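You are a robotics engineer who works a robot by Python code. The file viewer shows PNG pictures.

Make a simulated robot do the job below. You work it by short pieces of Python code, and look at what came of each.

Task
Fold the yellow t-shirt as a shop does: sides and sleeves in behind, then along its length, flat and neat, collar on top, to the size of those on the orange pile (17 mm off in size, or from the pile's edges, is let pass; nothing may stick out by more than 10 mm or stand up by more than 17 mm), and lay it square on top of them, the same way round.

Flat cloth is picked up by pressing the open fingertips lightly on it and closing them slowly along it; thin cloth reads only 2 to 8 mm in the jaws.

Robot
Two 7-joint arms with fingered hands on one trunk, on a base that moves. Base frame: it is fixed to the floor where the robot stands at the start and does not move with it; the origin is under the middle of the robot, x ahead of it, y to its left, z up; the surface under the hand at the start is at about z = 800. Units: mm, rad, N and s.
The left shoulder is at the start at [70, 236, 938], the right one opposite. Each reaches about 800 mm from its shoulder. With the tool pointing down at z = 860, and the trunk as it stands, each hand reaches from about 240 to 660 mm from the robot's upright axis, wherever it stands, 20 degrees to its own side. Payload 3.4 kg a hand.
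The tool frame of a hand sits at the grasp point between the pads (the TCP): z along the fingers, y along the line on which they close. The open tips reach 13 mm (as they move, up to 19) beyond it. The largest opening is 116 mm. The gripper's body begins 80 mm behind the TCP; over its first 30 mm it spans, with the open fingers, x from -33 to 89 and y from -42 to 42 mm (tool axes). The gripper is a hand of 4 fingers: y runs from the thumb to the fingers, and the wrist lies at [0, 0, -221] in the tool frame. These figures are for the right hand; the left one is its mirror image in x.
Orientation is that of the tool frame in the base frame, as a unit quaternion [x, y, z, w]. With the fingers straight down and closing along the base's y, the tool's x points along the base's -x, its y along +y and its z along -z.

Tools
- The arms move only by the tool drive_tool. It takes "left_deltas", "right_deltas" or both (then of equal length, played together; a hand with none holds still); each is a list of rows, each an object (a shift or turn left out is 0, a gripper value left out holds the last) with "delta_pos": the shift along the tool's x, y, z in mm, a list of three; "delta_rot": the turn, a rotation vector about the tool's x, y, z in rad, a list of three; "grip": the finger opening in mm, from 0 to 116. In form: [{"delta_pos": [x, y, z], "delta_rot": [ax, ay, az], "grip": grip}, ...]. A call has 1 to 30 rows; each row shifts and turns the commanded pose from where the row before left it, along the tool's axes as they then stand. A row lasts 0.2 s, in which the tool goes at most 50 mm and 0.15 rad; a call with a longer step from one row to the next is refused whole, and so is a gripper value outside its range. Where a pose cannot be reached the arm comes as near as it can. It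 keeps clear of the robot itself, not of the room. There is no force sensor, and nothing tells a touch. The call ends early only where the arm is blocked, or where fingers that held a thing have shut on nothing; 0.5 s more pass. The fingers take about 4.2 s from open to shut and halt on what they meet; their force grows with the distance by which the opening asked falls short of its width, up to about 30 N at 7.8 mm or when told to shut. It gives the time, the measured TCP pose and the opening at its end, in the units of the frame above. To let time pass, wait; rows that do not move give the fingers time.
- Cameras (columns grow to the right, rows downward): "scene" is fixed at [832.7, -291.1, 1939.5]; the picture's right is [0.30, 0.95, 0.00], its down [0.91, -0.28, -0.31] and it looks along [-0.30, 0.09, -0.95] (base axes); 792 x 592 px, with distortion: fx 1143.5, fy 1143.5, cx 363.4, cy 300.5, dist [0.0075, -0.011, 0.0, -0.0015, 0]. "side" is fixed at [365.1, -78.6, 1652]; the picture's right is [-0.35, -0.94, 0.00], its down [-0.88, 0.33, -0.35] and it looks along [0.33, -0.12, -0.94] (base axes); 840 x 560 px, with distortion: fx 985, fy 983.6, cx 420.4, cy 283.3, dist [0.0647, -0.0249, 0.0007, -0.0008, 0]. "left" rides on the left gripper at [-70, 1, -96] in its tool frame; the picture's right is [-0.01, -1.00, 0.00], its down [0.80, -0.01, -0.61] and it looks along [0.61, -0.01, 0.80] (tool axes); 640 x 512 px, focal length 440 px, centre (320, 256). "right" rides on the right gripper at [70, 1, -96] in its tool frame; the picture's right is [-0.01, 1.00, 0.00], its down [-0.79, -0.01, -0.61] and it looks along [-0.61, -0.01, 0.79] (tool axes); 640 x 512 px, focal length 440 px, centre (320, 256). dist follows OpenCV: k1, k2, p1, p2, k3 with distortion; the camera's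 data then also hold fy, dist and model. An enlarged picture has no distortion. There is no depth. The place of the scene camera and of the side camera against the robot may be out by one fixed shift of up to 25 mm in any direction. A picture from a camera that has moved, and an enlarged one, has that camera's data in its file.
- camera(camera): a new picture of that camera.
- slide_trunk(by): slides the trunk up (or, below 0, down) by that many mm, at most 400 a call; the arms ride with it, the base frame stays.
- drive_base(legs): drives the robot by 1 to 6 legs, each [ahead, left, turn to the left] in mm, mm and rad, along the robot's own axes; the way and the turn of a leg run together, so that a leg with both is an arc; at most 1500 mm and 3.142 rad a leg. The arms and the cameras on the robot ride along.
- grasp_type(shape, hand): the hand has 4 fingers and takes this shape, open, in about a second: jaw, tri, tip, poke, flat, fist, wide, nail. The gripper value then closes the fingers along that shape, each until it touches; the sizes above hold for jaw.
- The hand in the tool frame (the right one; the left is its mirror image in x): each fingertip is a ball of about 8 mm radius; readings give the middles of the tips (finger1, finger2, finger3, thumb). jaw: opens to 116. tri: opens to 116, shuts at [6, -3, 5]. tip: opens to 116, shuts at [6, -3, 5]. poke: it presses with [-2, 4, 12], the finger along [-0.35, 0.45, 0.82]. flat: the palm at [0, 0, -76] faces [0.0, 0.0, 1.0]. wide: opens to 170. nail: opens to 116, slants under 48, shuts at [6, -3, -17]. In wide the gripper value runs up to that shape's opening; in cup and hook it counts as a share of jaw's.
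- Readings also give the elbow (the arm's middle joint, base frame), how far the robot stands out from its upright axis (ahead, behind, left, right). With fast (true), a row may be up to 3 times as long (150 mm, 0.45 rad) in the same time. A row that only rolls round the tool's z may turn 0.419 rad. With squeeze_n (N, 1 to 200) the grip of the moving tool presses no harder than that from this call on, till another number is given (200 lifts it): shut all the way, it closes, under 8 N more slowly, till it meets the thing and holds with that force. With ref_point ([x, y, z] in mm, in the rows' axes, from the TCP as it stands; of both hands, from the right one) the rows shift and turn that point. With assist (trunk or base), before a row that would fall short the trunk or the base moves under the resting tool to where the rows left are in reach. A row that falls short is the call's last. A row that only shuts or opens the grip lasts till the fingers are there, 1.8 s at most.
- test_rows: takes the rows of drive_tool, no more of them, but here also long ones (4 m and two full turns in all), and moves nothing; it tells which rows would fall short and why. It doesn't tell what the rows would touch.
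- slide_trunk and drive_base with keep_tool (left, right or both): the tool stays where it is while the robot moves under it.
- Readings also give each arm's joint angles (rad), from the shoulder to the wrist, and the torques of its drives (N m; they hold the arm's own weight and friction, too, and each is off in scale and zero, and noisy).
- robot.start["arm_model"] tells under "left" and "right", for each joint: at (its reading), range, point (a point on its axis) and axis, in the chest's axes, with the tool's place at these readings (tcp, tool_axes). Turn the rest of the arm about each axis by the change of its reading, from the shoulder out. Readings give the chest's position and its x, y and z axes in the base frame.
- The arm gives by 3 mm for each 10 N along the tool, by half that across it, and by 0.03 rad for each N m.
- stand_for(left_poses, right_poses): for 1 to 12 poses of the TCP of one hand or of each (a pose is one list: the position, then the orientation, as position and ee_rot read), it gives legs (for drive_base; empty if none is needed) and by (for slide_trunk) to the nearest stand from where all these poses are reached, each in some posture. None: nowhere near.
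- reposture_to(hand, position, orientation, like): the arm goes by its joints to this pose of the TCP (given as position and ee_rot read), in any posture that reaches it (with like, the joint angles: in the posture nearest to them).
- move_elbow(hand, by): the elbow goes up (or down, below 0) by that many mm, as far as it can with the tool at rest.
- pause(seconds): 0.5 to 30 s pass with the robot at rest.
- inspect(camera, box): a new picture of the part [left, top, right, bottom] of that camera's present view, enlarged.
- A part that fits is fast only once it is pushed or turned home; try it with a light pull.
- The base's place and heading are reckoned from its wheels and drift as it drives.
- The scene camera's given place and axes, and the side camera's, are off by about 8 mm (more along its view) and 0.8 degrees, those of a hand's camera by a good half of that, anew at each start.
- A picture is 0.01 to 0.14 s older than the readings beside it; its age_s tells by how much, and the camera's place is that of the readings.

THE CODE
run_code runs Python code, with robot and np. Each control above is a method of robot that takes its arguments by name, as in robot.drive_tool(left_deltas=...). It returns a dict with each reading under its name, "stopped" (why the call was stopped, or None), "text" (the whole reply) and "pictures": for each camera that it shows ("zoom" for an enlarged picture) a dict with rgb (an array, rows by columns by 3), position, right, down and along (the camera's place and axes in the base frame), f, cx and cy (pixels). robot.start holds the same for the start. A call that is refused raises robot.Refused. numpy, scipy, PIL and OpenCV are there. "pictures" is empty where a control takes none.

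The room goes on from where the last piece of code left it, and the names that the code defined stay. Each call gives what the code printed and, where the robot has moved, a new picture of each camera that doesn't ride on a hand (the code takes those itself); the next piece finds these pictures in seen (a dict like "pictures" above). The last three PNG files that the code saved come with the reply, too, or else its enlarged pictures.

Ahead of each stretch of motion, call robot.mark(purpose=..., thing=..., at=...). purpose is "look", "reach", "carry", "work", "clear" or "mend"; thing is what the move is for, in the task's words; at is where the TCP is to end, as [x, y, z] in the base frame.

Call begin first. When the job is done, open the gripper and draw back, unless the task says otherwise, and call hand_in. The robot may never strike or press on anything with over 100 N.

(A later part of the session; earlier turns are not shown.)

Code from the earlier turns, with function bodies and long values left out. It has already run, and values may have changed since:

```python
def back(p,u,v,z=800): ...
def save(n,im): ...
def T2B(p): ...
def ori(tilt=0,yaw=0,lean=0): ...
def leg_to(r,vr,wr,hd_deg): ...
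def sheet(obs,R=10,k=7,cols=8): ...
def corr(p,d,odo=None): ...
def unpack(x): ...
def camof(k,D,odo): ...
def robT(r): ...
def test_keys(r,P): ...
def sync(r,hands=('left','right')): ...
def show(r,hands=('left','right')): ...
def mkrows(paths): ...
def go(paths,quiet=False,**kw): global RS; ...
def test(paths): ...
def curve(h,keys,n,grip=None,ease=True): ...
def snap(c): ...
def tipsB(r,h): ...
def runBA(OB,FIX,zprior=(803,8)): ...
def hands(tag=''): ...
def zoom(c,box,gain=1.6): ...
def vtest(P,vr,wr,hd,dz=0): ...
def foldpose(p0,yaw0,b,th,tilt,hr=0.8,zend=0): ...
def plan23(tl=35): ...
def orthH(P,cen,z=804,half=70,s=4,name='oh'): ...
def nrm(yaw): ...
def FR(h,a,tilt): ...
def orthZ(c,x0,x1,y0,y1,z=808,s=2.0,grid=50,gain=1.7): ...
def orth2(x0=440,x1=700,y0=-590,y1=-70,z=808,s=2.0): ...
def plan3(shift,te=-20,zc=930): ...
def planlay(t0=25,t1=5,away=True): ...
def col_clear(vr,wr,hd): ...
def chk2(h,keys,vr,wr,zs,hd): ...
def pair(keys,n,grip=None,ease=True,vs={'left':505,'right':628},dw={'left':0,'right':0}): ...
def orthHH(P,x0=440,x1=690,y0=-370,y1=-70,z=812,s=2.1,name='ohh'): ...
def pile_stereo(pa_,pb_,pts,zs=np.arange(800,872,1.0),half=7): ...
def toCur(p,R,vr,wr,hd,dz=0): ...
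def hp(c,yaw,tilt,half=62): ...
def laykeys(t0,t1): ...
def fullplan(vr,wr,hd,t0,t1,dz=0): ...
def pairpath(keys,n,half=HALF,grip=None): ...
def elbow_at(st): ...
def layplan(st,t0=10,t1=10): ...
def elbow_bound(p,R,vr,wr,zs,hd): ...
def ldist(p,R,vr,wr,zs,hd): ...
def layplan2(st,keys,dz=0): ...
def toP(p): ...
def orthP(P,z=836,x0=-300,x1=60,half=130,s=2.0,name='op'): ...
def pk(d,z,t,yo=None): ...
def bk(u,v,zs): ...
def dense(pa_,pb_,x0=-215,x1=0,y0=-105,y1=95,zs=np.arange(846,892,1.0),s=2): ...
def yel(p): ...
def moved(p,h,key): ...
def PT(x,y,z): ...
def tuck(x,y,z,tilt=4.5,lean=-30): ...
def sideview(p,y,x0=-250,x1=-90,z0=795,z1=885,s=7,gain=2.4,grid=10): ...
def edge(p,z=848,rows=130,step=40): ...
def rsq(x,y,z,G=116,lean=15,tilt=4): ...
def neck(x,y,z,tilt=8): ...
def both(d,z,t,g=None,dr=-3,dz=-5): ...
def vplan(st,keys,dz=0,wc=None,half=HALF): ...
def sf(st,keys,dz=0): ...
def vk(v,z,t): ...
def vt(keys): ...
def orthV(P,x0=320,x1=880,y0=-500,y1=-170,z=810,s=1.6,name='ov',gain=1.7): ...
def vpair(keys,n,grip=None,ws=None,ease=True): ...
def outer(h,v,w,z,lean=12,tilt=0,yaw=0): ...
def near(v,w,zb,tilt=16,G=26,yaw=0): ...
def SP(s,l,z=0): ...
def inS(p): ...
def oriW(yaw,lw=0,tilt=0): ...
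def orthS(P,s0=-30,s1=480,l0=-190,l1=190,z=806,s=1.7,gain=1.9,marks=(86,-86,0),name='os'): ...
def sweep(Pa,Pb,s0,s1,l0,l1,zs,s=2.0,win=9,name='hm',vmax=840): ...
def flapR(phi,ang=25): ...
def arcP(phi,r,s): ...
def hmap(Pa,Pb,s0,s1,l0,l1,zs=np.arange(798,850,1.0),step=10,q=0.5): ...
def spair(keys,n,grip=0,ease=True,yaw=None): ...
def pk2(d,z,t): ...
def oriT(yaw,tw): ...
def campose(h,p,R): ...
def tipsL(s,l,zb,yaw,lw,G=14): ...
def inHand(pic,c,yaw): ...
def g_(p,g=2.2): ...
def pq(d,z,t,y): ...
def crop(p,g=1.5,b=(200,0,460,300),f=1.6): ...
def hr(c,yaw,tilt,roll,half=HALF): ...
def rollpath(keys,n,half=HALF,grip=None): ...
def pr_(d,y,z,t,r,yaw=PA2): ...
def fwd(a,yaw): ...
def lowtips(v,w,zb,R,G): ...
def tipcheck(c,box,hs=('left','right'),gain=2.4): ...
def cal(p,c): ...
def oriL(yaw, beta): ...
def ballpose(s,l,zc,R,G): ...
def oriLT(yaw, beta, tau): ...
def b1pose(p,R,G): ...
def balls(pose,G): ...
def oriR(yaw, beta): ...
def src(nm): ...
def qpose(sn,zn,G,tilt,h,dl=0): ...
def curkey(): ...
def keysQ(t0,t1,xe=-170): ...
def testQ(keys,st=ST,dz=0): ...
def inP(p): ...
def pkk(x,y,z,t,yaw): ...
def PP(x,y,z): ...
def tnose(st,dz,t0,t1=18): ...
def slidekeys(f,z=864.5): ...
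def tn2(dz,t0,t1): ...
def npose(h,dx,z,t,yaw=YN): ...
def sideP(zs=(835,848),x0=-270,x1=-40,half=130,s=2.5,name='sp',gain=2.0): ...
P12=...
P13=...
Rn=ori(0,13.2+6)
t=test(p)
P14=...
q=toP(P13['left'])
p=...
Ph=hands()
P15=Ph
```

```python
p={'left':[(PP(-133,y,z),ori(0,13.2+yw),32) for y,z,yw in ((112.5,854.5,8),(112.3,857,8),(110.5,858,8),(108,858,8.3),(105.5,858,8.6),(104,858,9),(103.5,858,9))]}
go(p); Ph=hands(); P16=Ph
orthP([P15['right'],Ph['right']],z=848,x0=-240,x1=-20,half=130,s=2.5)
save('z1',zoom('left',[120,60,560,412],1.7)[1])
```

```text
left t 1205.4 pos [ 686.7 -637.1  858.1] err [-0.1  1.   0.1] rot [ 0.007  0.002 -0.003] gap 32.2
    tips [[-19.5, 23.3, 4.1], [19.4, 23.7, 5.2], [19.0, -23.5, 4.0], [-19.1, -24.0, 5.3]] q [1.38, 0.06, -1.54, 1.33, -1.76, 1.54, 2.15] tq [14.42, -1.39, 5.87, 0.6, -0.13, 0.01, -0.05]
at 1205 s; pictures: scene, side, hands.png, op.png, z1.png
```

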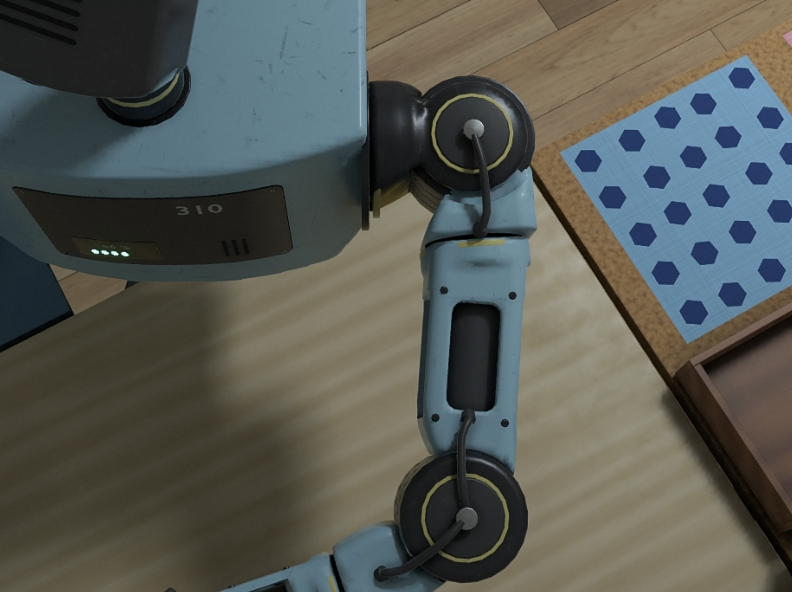

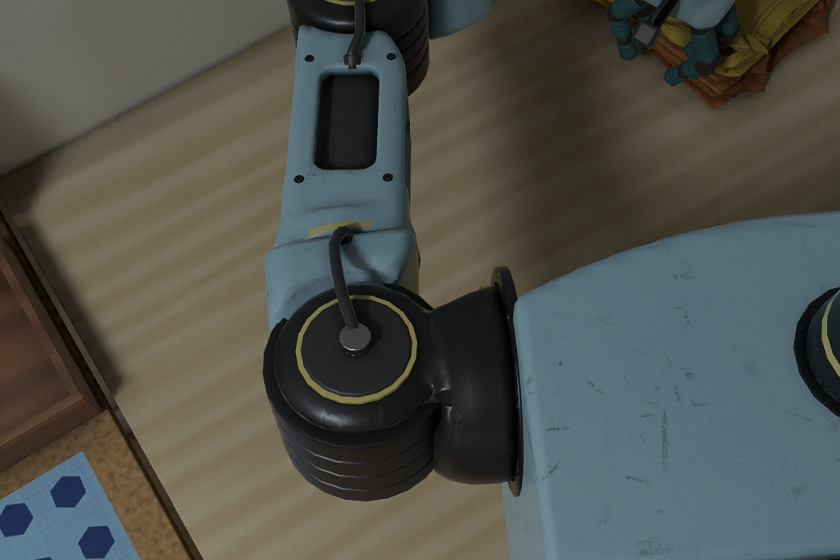

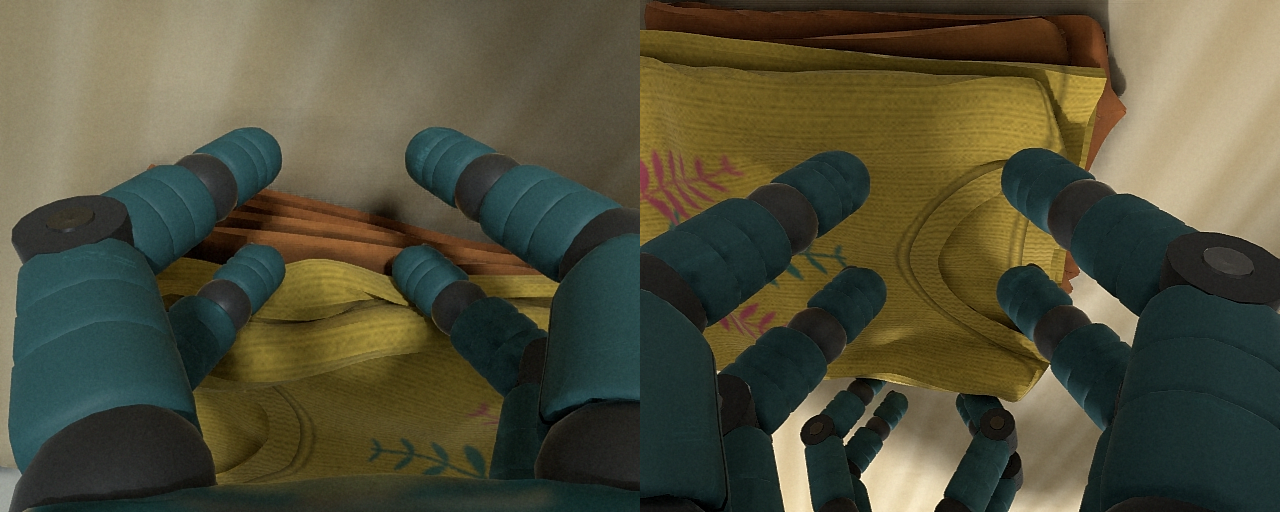

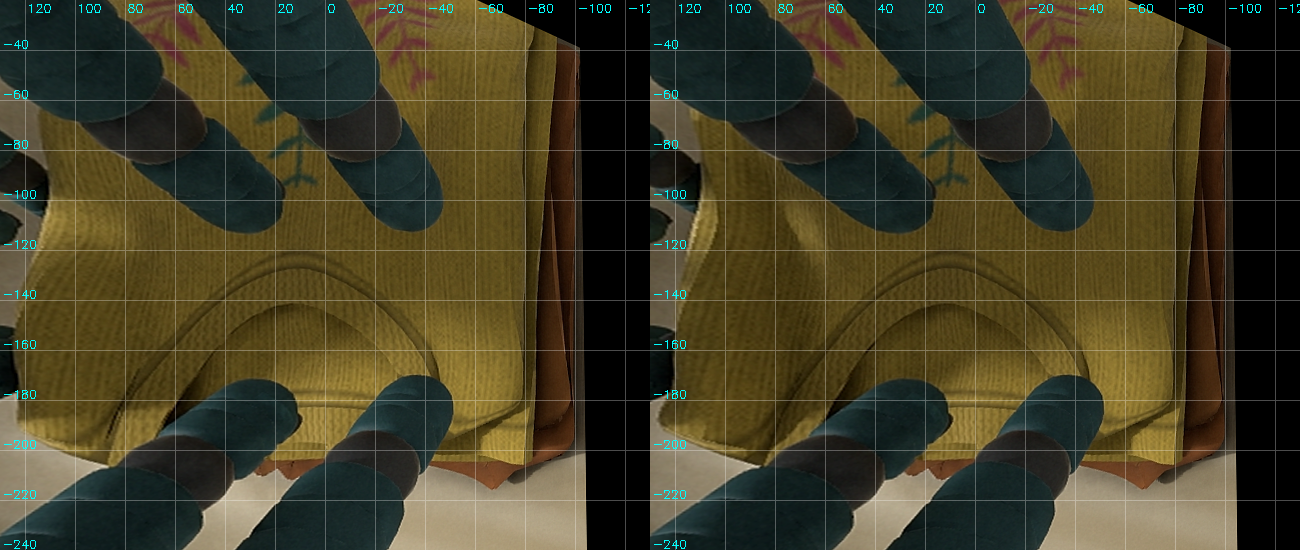

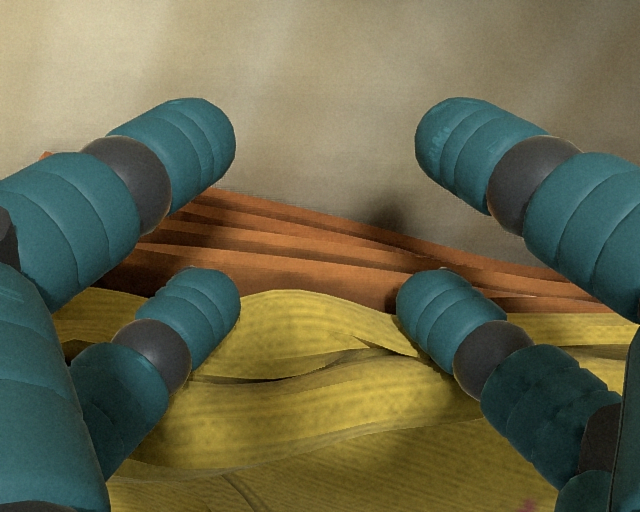

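```python
robot.mark(purpose='clear',thing='yellow t-shirt, let its left edge lie down again',at=T2B(PP(-135,100,925)).tolist())
p={'left':[(PP(-133,y,z),ori(0,13.2+yw),32) for y,z,yw in ((105,858,9),(108.5,857,8.5),(112.5,856,8),(117,855.5,7),(122,856,6),(126,860,5),(128,872,4),(126,890,3),(118,908,2),(104,920,1),(90,925,0.5),(84,925,0.4))]}
t=test(p); print(t)
go(p); Ph=hands(); P17=Ph
orthP([Ph['left'],Ph['right']],z=850,x0=-250,x1=20,half=130,s=2.5)
Zs=sideP()
```

```text
every row is in reach
left t 1208.2 pos [ 691.3 -656.9  924.8] err [ 0.   0.2 -0.2] rot [0.007 0.007 0.002] gap 32.2
    tips [[-19.5, 23.3, 4.1], [19.4, 23.7, 5.2], [19.0, -23.5, 4.0], [-19.1, -24.0, 5.3]] q [1.5, -0.01, -1.47, 1.22, -1.67, 1.65, 1.96] tq [14.76, -0.81, 5.45, 0.75, -0.15, -0.02, 0.05]
at 1208 s; pictures: scene, side, hands.png, op.png, sp.png
```

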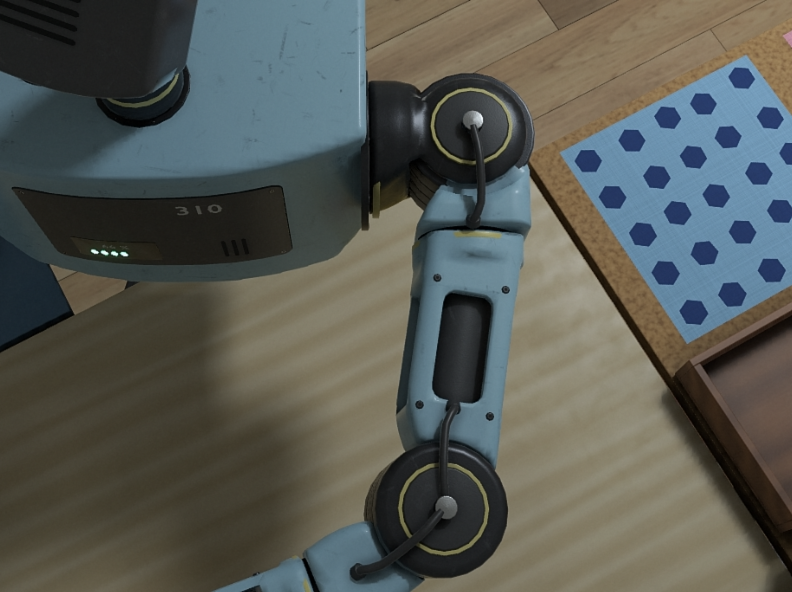

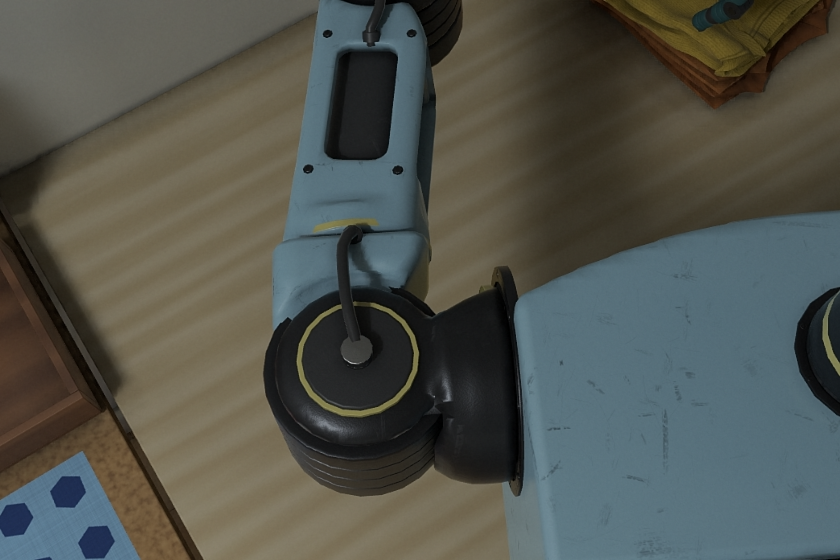

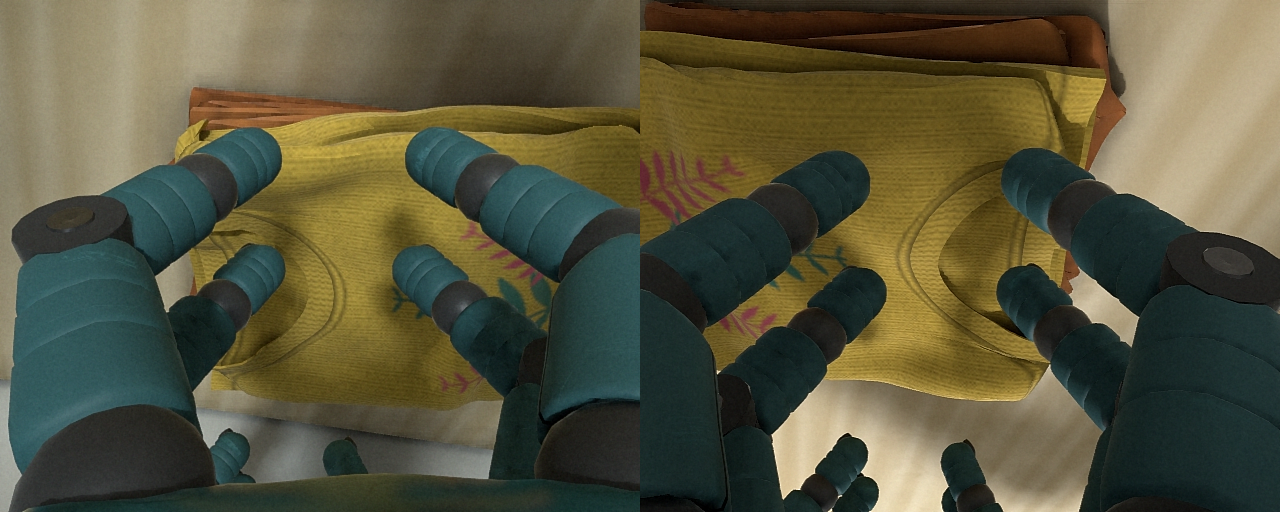

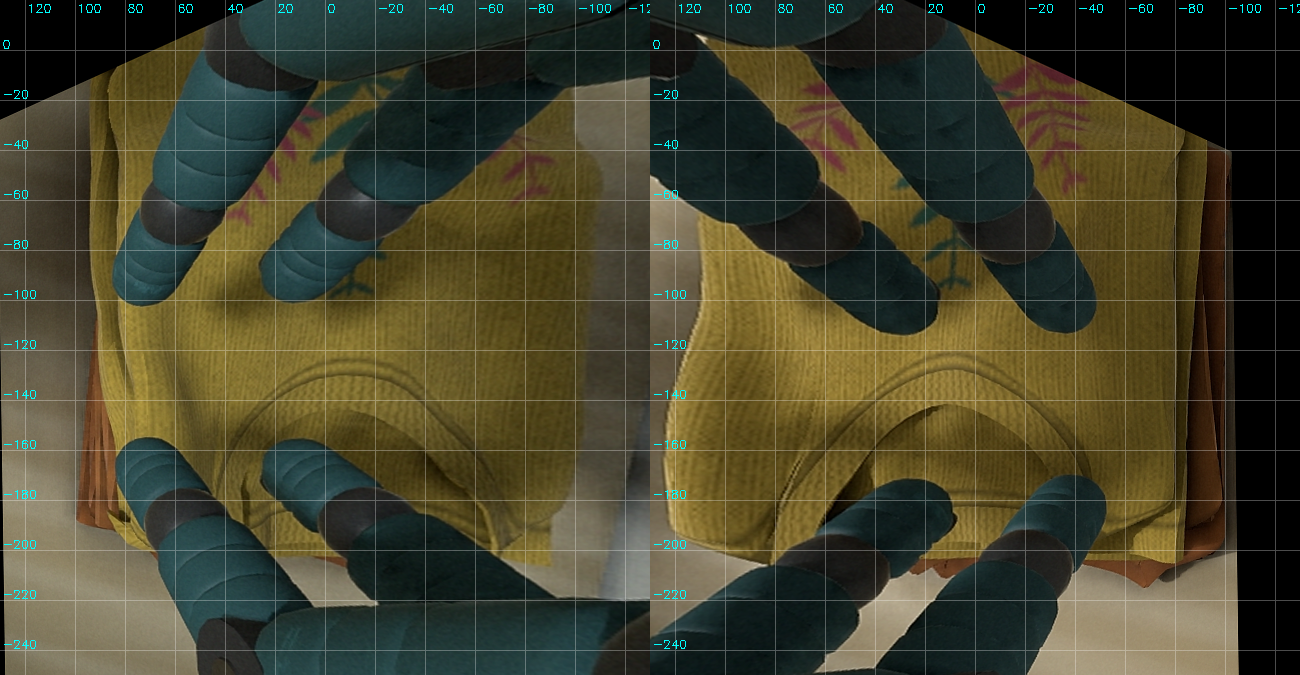

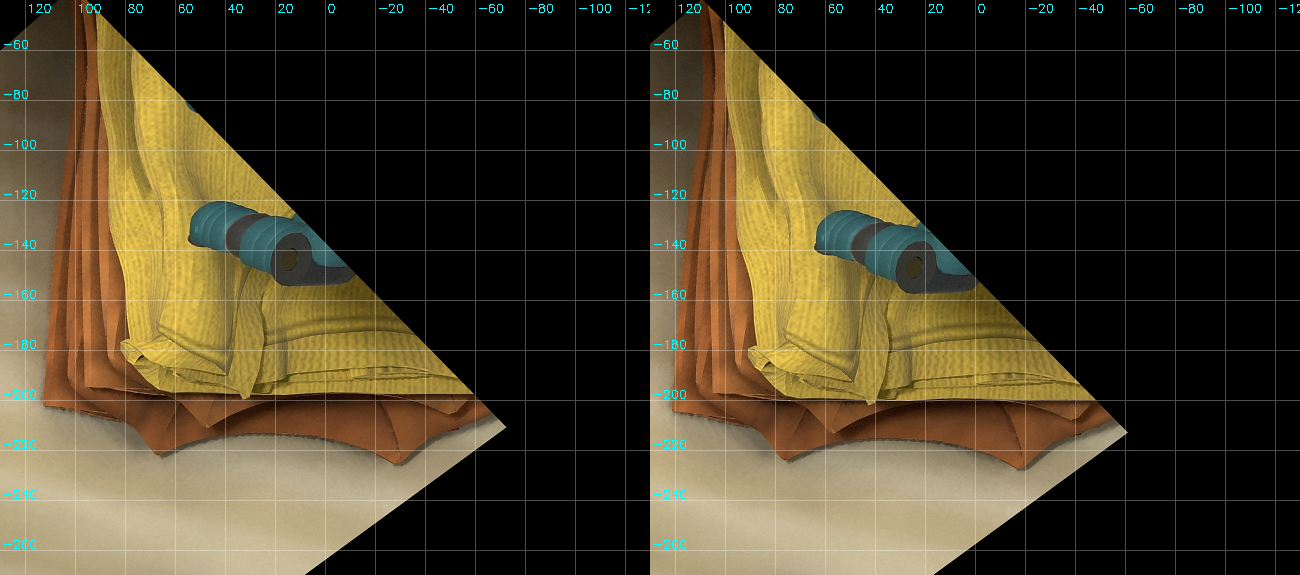

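```python
def hmap(pairs,xs,ys,zs=np.arange(844,885,1.0),half=7,thr=0.5):
    res={}
    for a,b in pairs:
        for v,w,z,s in pile_stereo(toP(a),toP(b),[(x,y) for x in xs for y in ys],zs=zs,half=half):
            if s>=thr and zs[0]<z<zs[-1] and s>res.get((v,w),(0,0))[1]: res[(v,w)]=(z,s)
    print('   x\\y'+''.join('%10d'%y for y in ys))
    for x in xs: print('%6d'%x+''.join(('  %3d(%.1f)'%res[(x,y)]) if (x,y) in res else '         -' for y in ys))
    return res
xs=list(range(-15,-200,-15)); ys=[80,65,50,35,20,0,-20,-35,-50,-65]
r1=hmap([(P17['left'],P17['right'])],xs,ys)
r2=hmap([(P12['left'],P12['right'])],xs[:9],ys)
save('z1',zoom('left',[150,80,480,344],1.7)[1]); save('z2',zoom('right',[200,250,480,474],1.9)[1])
```

```text
x\y        80        65        50        35        20         0       -20       -35       -50       -65
   -15         -         -  862(0.5)  845(0.6)         -         -         -         -         -         -
   -30         -         -         -  851(0.5)         -         -         -         -         -         -
   -45         -         -         -         -         -         -         -         -         -         -
   -60         -         -         -         -         -         -         -         -  875(0.8)         -
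   -75         -         -         -         -  846(0.5)         -         -         -         -         -
   -90         -         -         -         -         -         -         -         -         -         -
  -105         -         -         -         -         -         -         -         -         -         -
  -120         -         -  863(0.6)         -         -  861(0.8)         -         -         -         -
  -135         -         -  863(0.5)  860(0.6)  860(0.7)  862(0.6)  863(0.6)         -         -         -
  -150         -         -  863(0.5)  861(0.7)         -  859(0.6)  861(0.7)  861(0.8)  861(0.7)         -
  -165         -         -         -         -         -         -         -  861(0.6)         -         -
  -180         -         -         -         -  878(0.5)  872(0.7)         -         -         -  863(0.5)
  -195         -         -  864(0.6)         -         -         -  853(0.5)         -         -         -
   x\y        80        65        50        35        20         0       -20       -35       -50       -65
   -15         -         -  852(0.5)         -         -         -         -         -         -         -
   -30         -         -  866(0.7)  864(0.6)         -  868(0.5)  868(0.7)         -  864(0.7)         -
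   -45         -         -  870(0.6)  871(0.6)  871(0.8)  872(0.5)  871(0.8)         -         -         -
   -60  869(0.5)         -  873(0.7)  870(0.7)  868(0.7)  868(0.5)  869(0.8)  874(0.7)  875(0.7)         -
   -75         -         -         -         -         -         -  873(0.5)         -         -         -
   -90         -         -         -         -         -         -         -         -         -         -
  -105         -         -         -         -         -         -         -         -         -         -
  -120         -         -         -         -         -         -         -         -         -         -
  -135         -         -         -         -         -         -         -         -         -         -
at 1208 s; pictures: z1.png, z2.png
```

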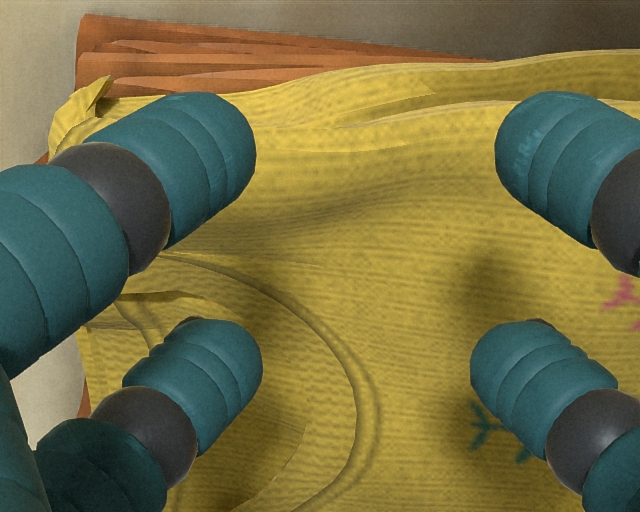

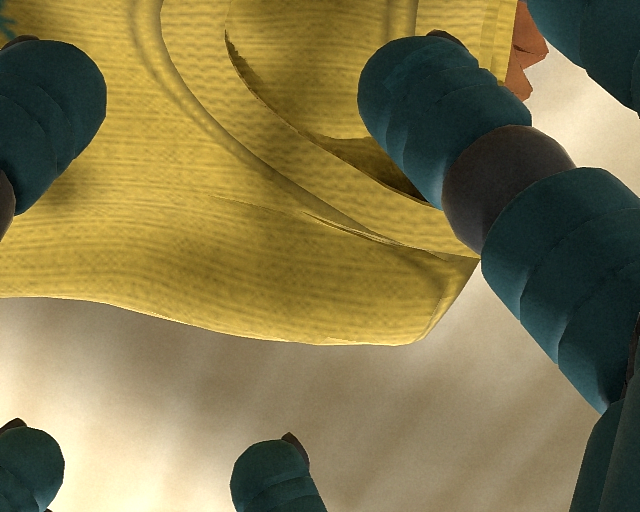

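```python
robot.mark(purpose='work',thing='yellow t-shirt, smooth the upper half flat over the hem',at=T2B(PP(-150,60,869)).tolist())
R0s=ori(0,13.4)
pl=curve('left',[(PP(-138,64,900),R0s),(PP(-139,60.5,880),R0s),(PP(-139,60,869),R0s)],10,32)
pr=curve('right',[(PP(-141,-54,900),R0s),(PP(-138,-52.5,880),R0s),(PP(-137.5,-52.5,868),R0s)],10,32)
for d in (0.5,2.5,5,7.5,10,11.5,12):
    pl.append((PP(-139-d*0.9,60,869),R0s,32)); pr.append((PP(-137.5-d,-52.5,868),R0s,32))
p={'left':pl,'right':pr}; t=test(p); print(t)
if 'every row' in t:
    go(p); Ph=hands(); P18=Ph
    orthP([Ph['left'],Ph['right']],z=850,x0=-250,x1=20,half=130,s=2.5)
    Zs=sideP()
```

```text
every row is in reach
left t 1212.0 pos [ 680.9 -684.2  869.3] err [0.4 0.1 0.3] rot [0.006 0.006 0.005] gap 31.8
    tips [[-19.0, 24.6, 5.4], [19.4, 23.7, 5.2], [19.0, -23.5, 4.0], [-19.1, -24.0, 5.3]] q [1.42, -0.14, -1.54, 1.04, -1.72, 1.54, 1.92] tq [13.99, -1.32, 5.06, 1.3, 0.13, 0.01, 0.03]
right t 1212.0 pos [ 704.5 -792.8  869.3] err [-2.   1.   1.3] rot [0.001 0.001 0.01 ] gap 33.1
    tips [[19.1, 24.0, 3.7], [-18.9, 23.8, 3.5], [-19.2, -23.5, 3.7], [17.5, -23.9, 3.7]] q [1.79, 0.53, -2.09, 1.36, -1.29, 1.23, -0.01] tq [12.32, -0.69, 5.53, -1.73, -0.09, -0.03, 0.06]
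at 1212 s; pictures: scene, side, hands.png, op.png, sp.png
```

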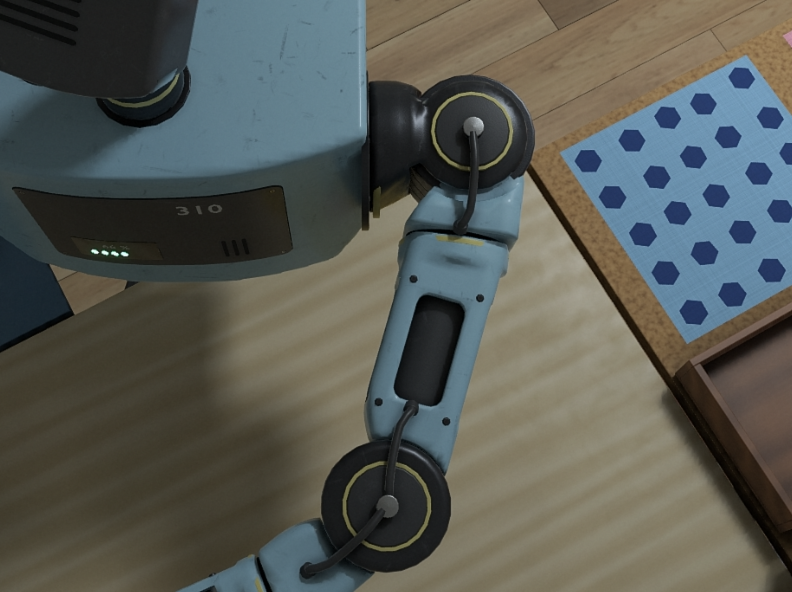

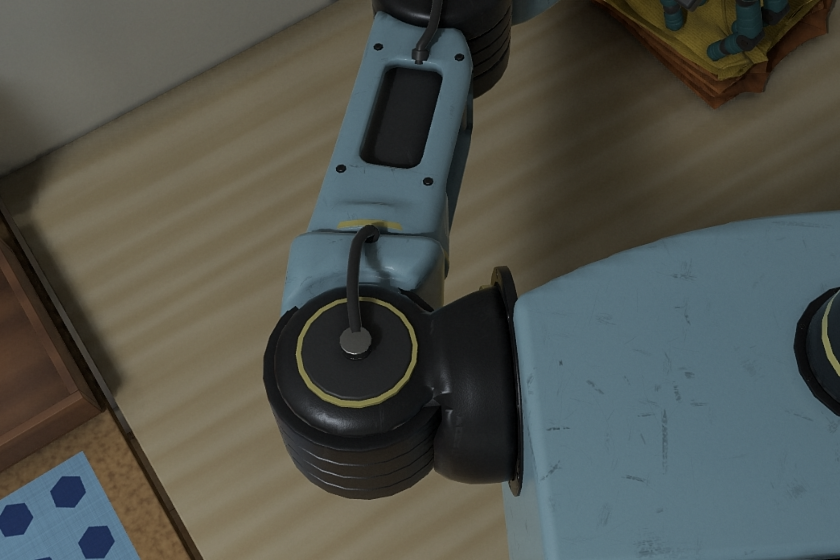

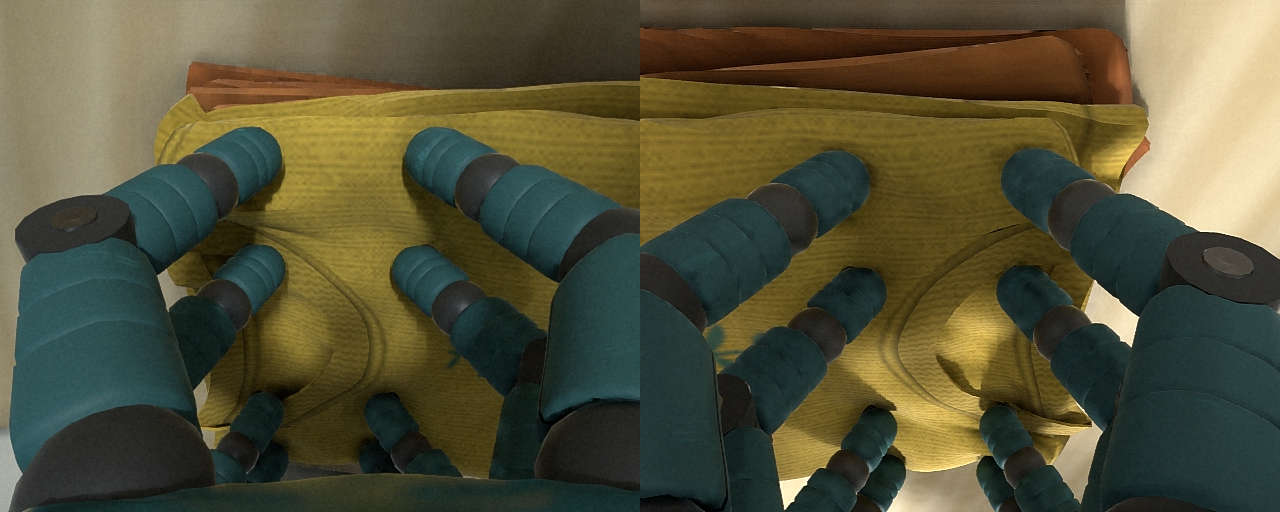

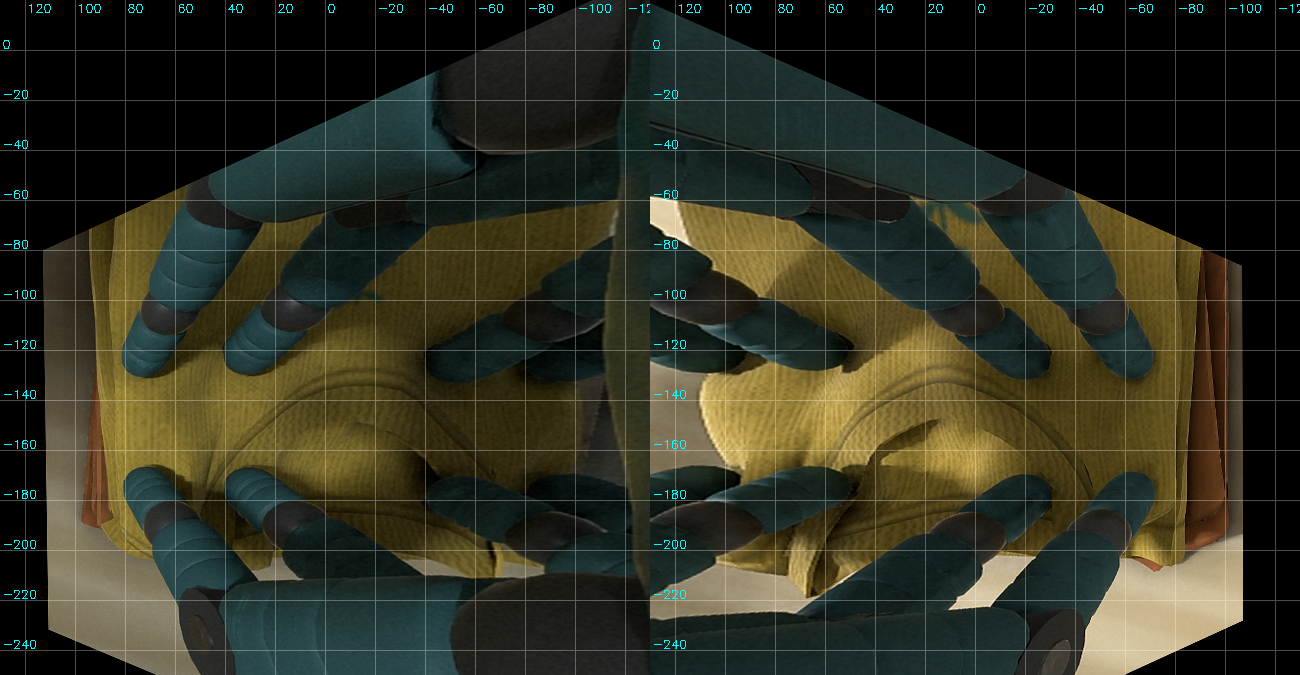

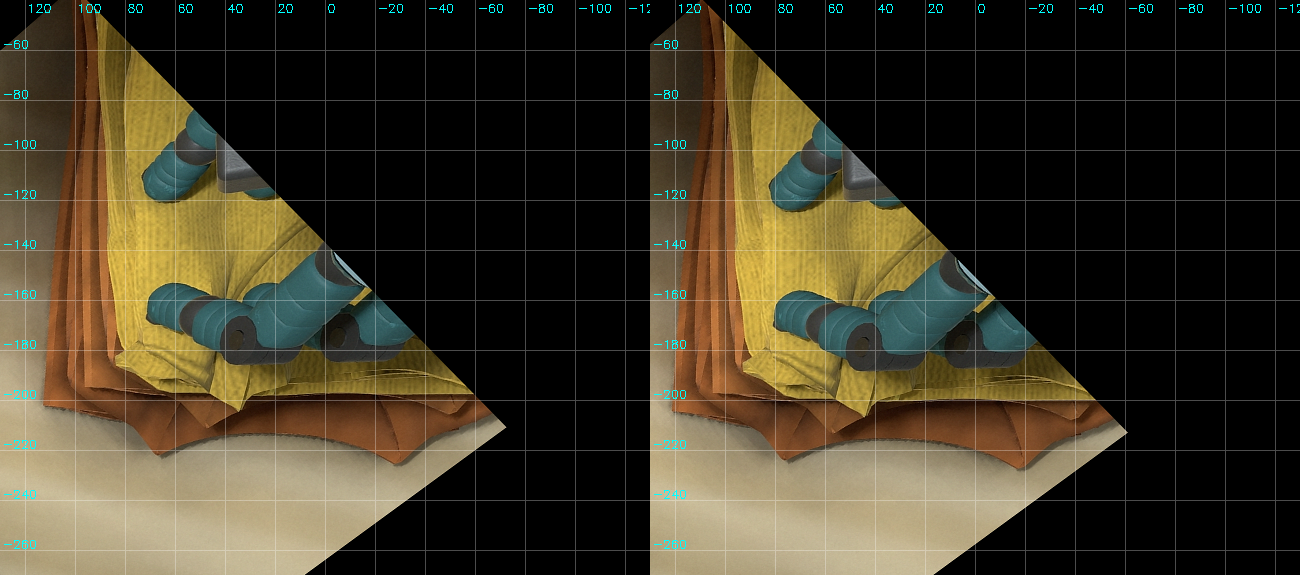

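```python
pl=[(PP(-149.8-d,60,z),R0s,32) for d,z in ((0,868.5),(0,868),(0.5,868),(1.5,868),(2.7,868),(3.7,868),(4,868))]
pr=[(PP(-149.5-d,-52.5,z),R0s,32) for d,z in ((0,866.5),(0,865.3),(1,865),(3,865),(5.5,865),(7.5,865),(8,865))]
go({'left':pl,'right':pr}); Ph=hands(); P19=Ph
orthP([Ph['left'],Ph['right']],z=850,x0=-250,x1=-60,half=130,s=2.5)
Zs=sideP()
```

```text
left t 1214.1 pos [ 676.9 -684.9  868.2] err [0.4 0.3 0.2] rot [0.006 0.006 0.005] gap 31.8
    tips [[-19.0, 24.6, 5.4], [19.4, 23.7, 5.2], [19.0, -23.5, 4.0], [-19.1, -24.0, 5.3]] q [1.42, -0.14, -1.54, 1.04, -1.73, 1.54, 1.92] tq [13.68, -1.63, 5.08, 0.93, 0.11, 0.02, -0.01]
right t 1214.1 pos [ 696.4 -794.4  865.7] err [-2.3  1.2  0.7] rot [0.001 0.001 0.01 ] gap 32.6
    tips [[19.1, 24.0, 3.7], [-18.9, 23.8, 3.5], [-19.2, -23.9, 5.4], [18.1, -23.8, 5.4]] q [1.8, 0.56, -2.1, 1.4, -1.3, 1.22, -0.0] tq [11.91, -0.52, 4.95, -1.53, -0.08, 0.16, 0.03]
at 1215 s; pictures: scene, side, hands.png, op.png, sp.png
```

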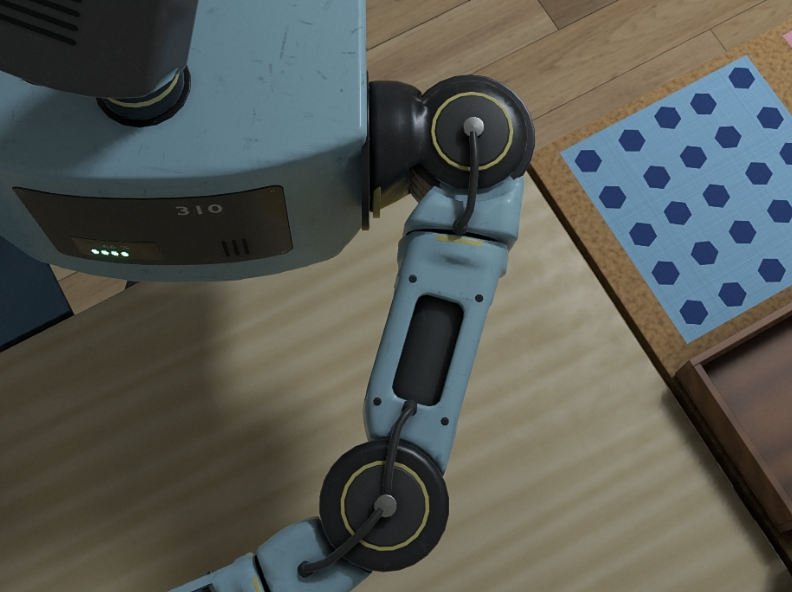

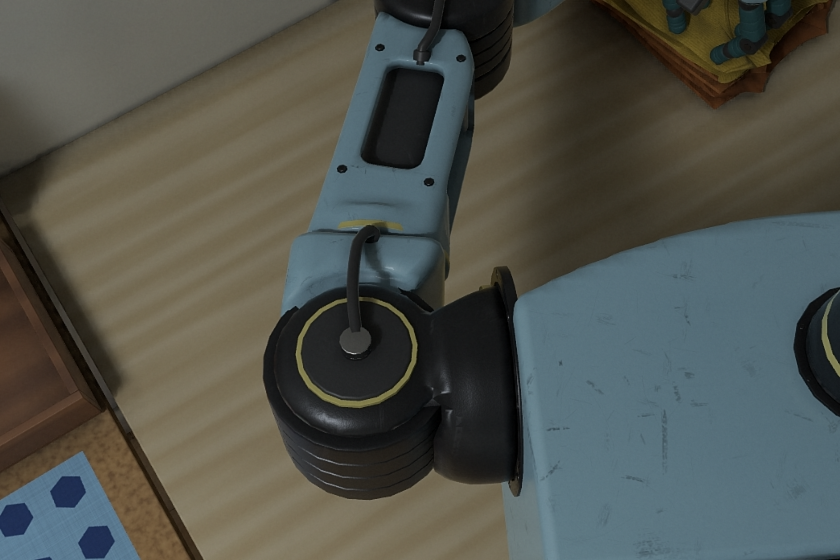

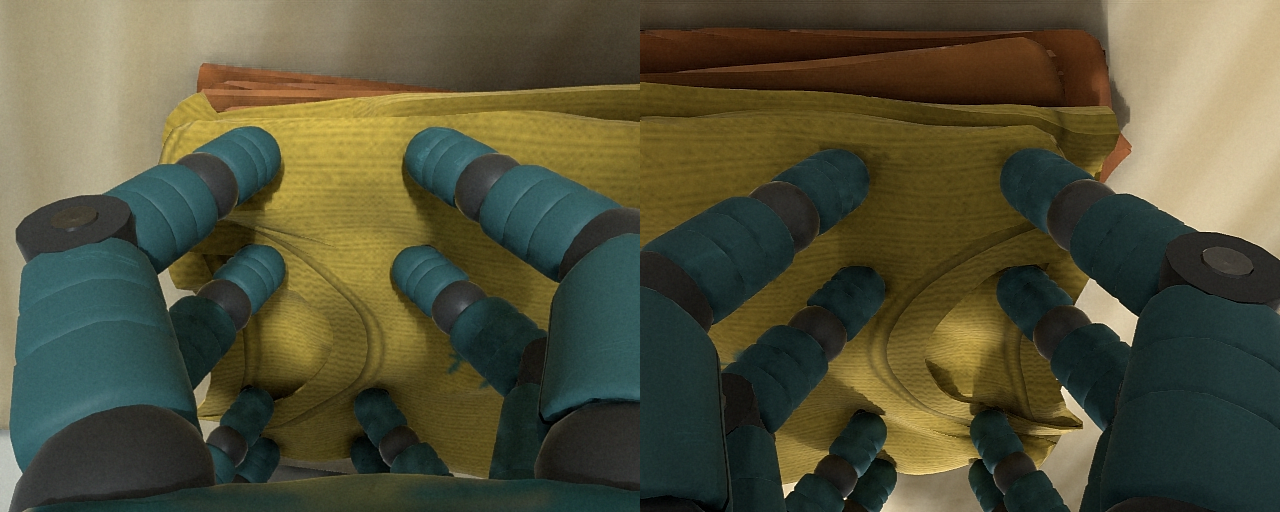

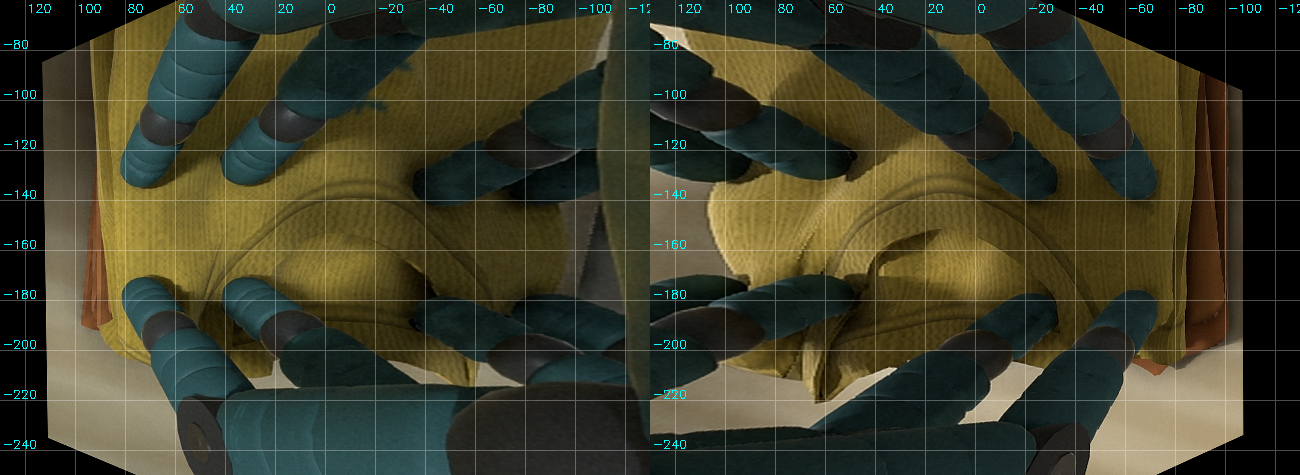

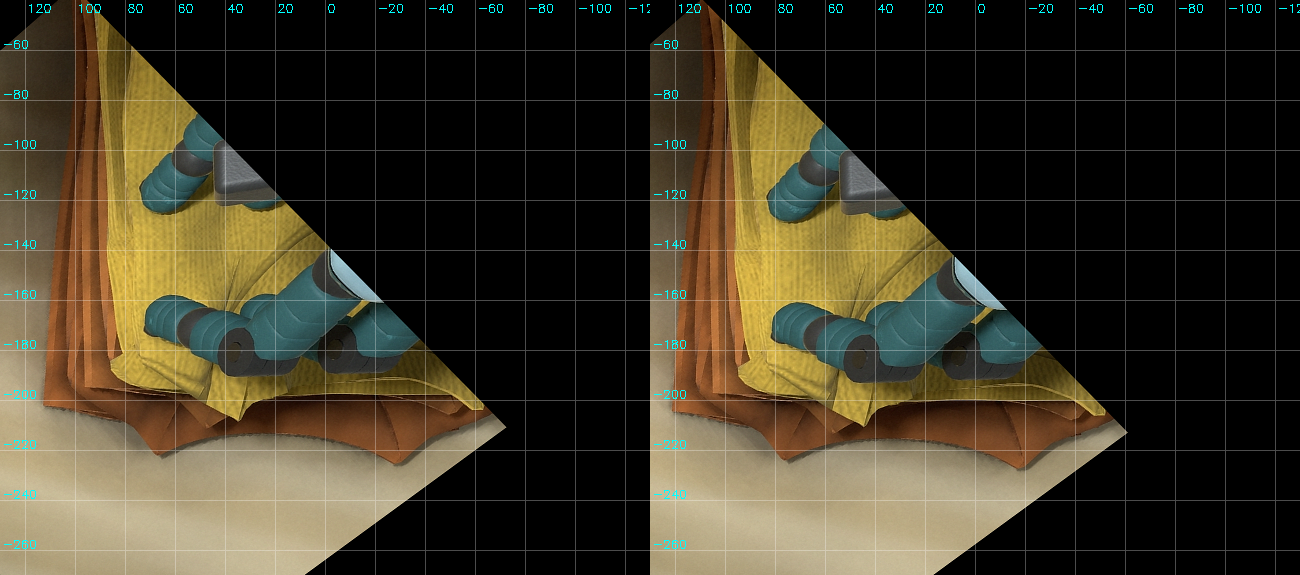

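```python
robot.mark(purpose='clear',thing='yellow t-shirt, lift the hands off it',at=T2B(PP(-140,70,945)).tolist())
pl=[(PP(-153.8,60,z),R0s,32) for z in (871,877,887)]+[(PP(x,y,z),R0s,32) for x,y,z in ((-153,61,901),(-150,64,917),(-146,67,932),(-142,69,942),(-140,70,945))]
pr=[(PP(-157.5,-52.5,z),R0s,32) for z in (869,876,887)]+[(PP(x,y,z),R0s,32) for x,y,z in ((-156,-53,901),(-152,-54,917),(-146,-55,932),(-142,-56,942),(-140,-56,945))]
go({'left':pl,'right':pr}); Ph=hands(); P20=Ph
orthP([Ph['left'],Ph['right']],z=852,x0=-250,x1=30,half=130,s=2.5)
Zs=sideP()
```

```text
left t 1217.1 pos [ 688.1 -672.3  945.4] err [0.4 0.  0.4] rot [0.004 0.007 0.005] gap 32.0
    tips [[-19.0, 24.6, 5.4], [19.4, 23.7, 5.2], [19.0, -23.5, 4.0], [-19.1, -24.0, 5.3]] q [1.54, -0.08, -1.45, 1.13, -1.65, 1.67, 1.94] tq [14.07, -0.36, 5.21, 0.6, -0.1, 0.15, 0.05]
right t 1217.1 pos [ 714.6 -793.7  945.6] err [-1.9  1.3  0.6] rot [0.001 0.001 0.01 ] gap 32.6
    tips [[19.1, 24.0, 3.7], [-18.9, 23.8, 3.5], [-18.9, -23.9, 4.4], [18.2, -23.4, 3.8]] q [1.92, 0.52, -2.04, 1.32, -1.2, 1.37, -0.05] tq [13.01, -0.68, 5.5, -1.88, -0.08, -0.16, 0.08]
at 1217 s; pictures: scene, side, hands.png, op.png, sp.png
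```

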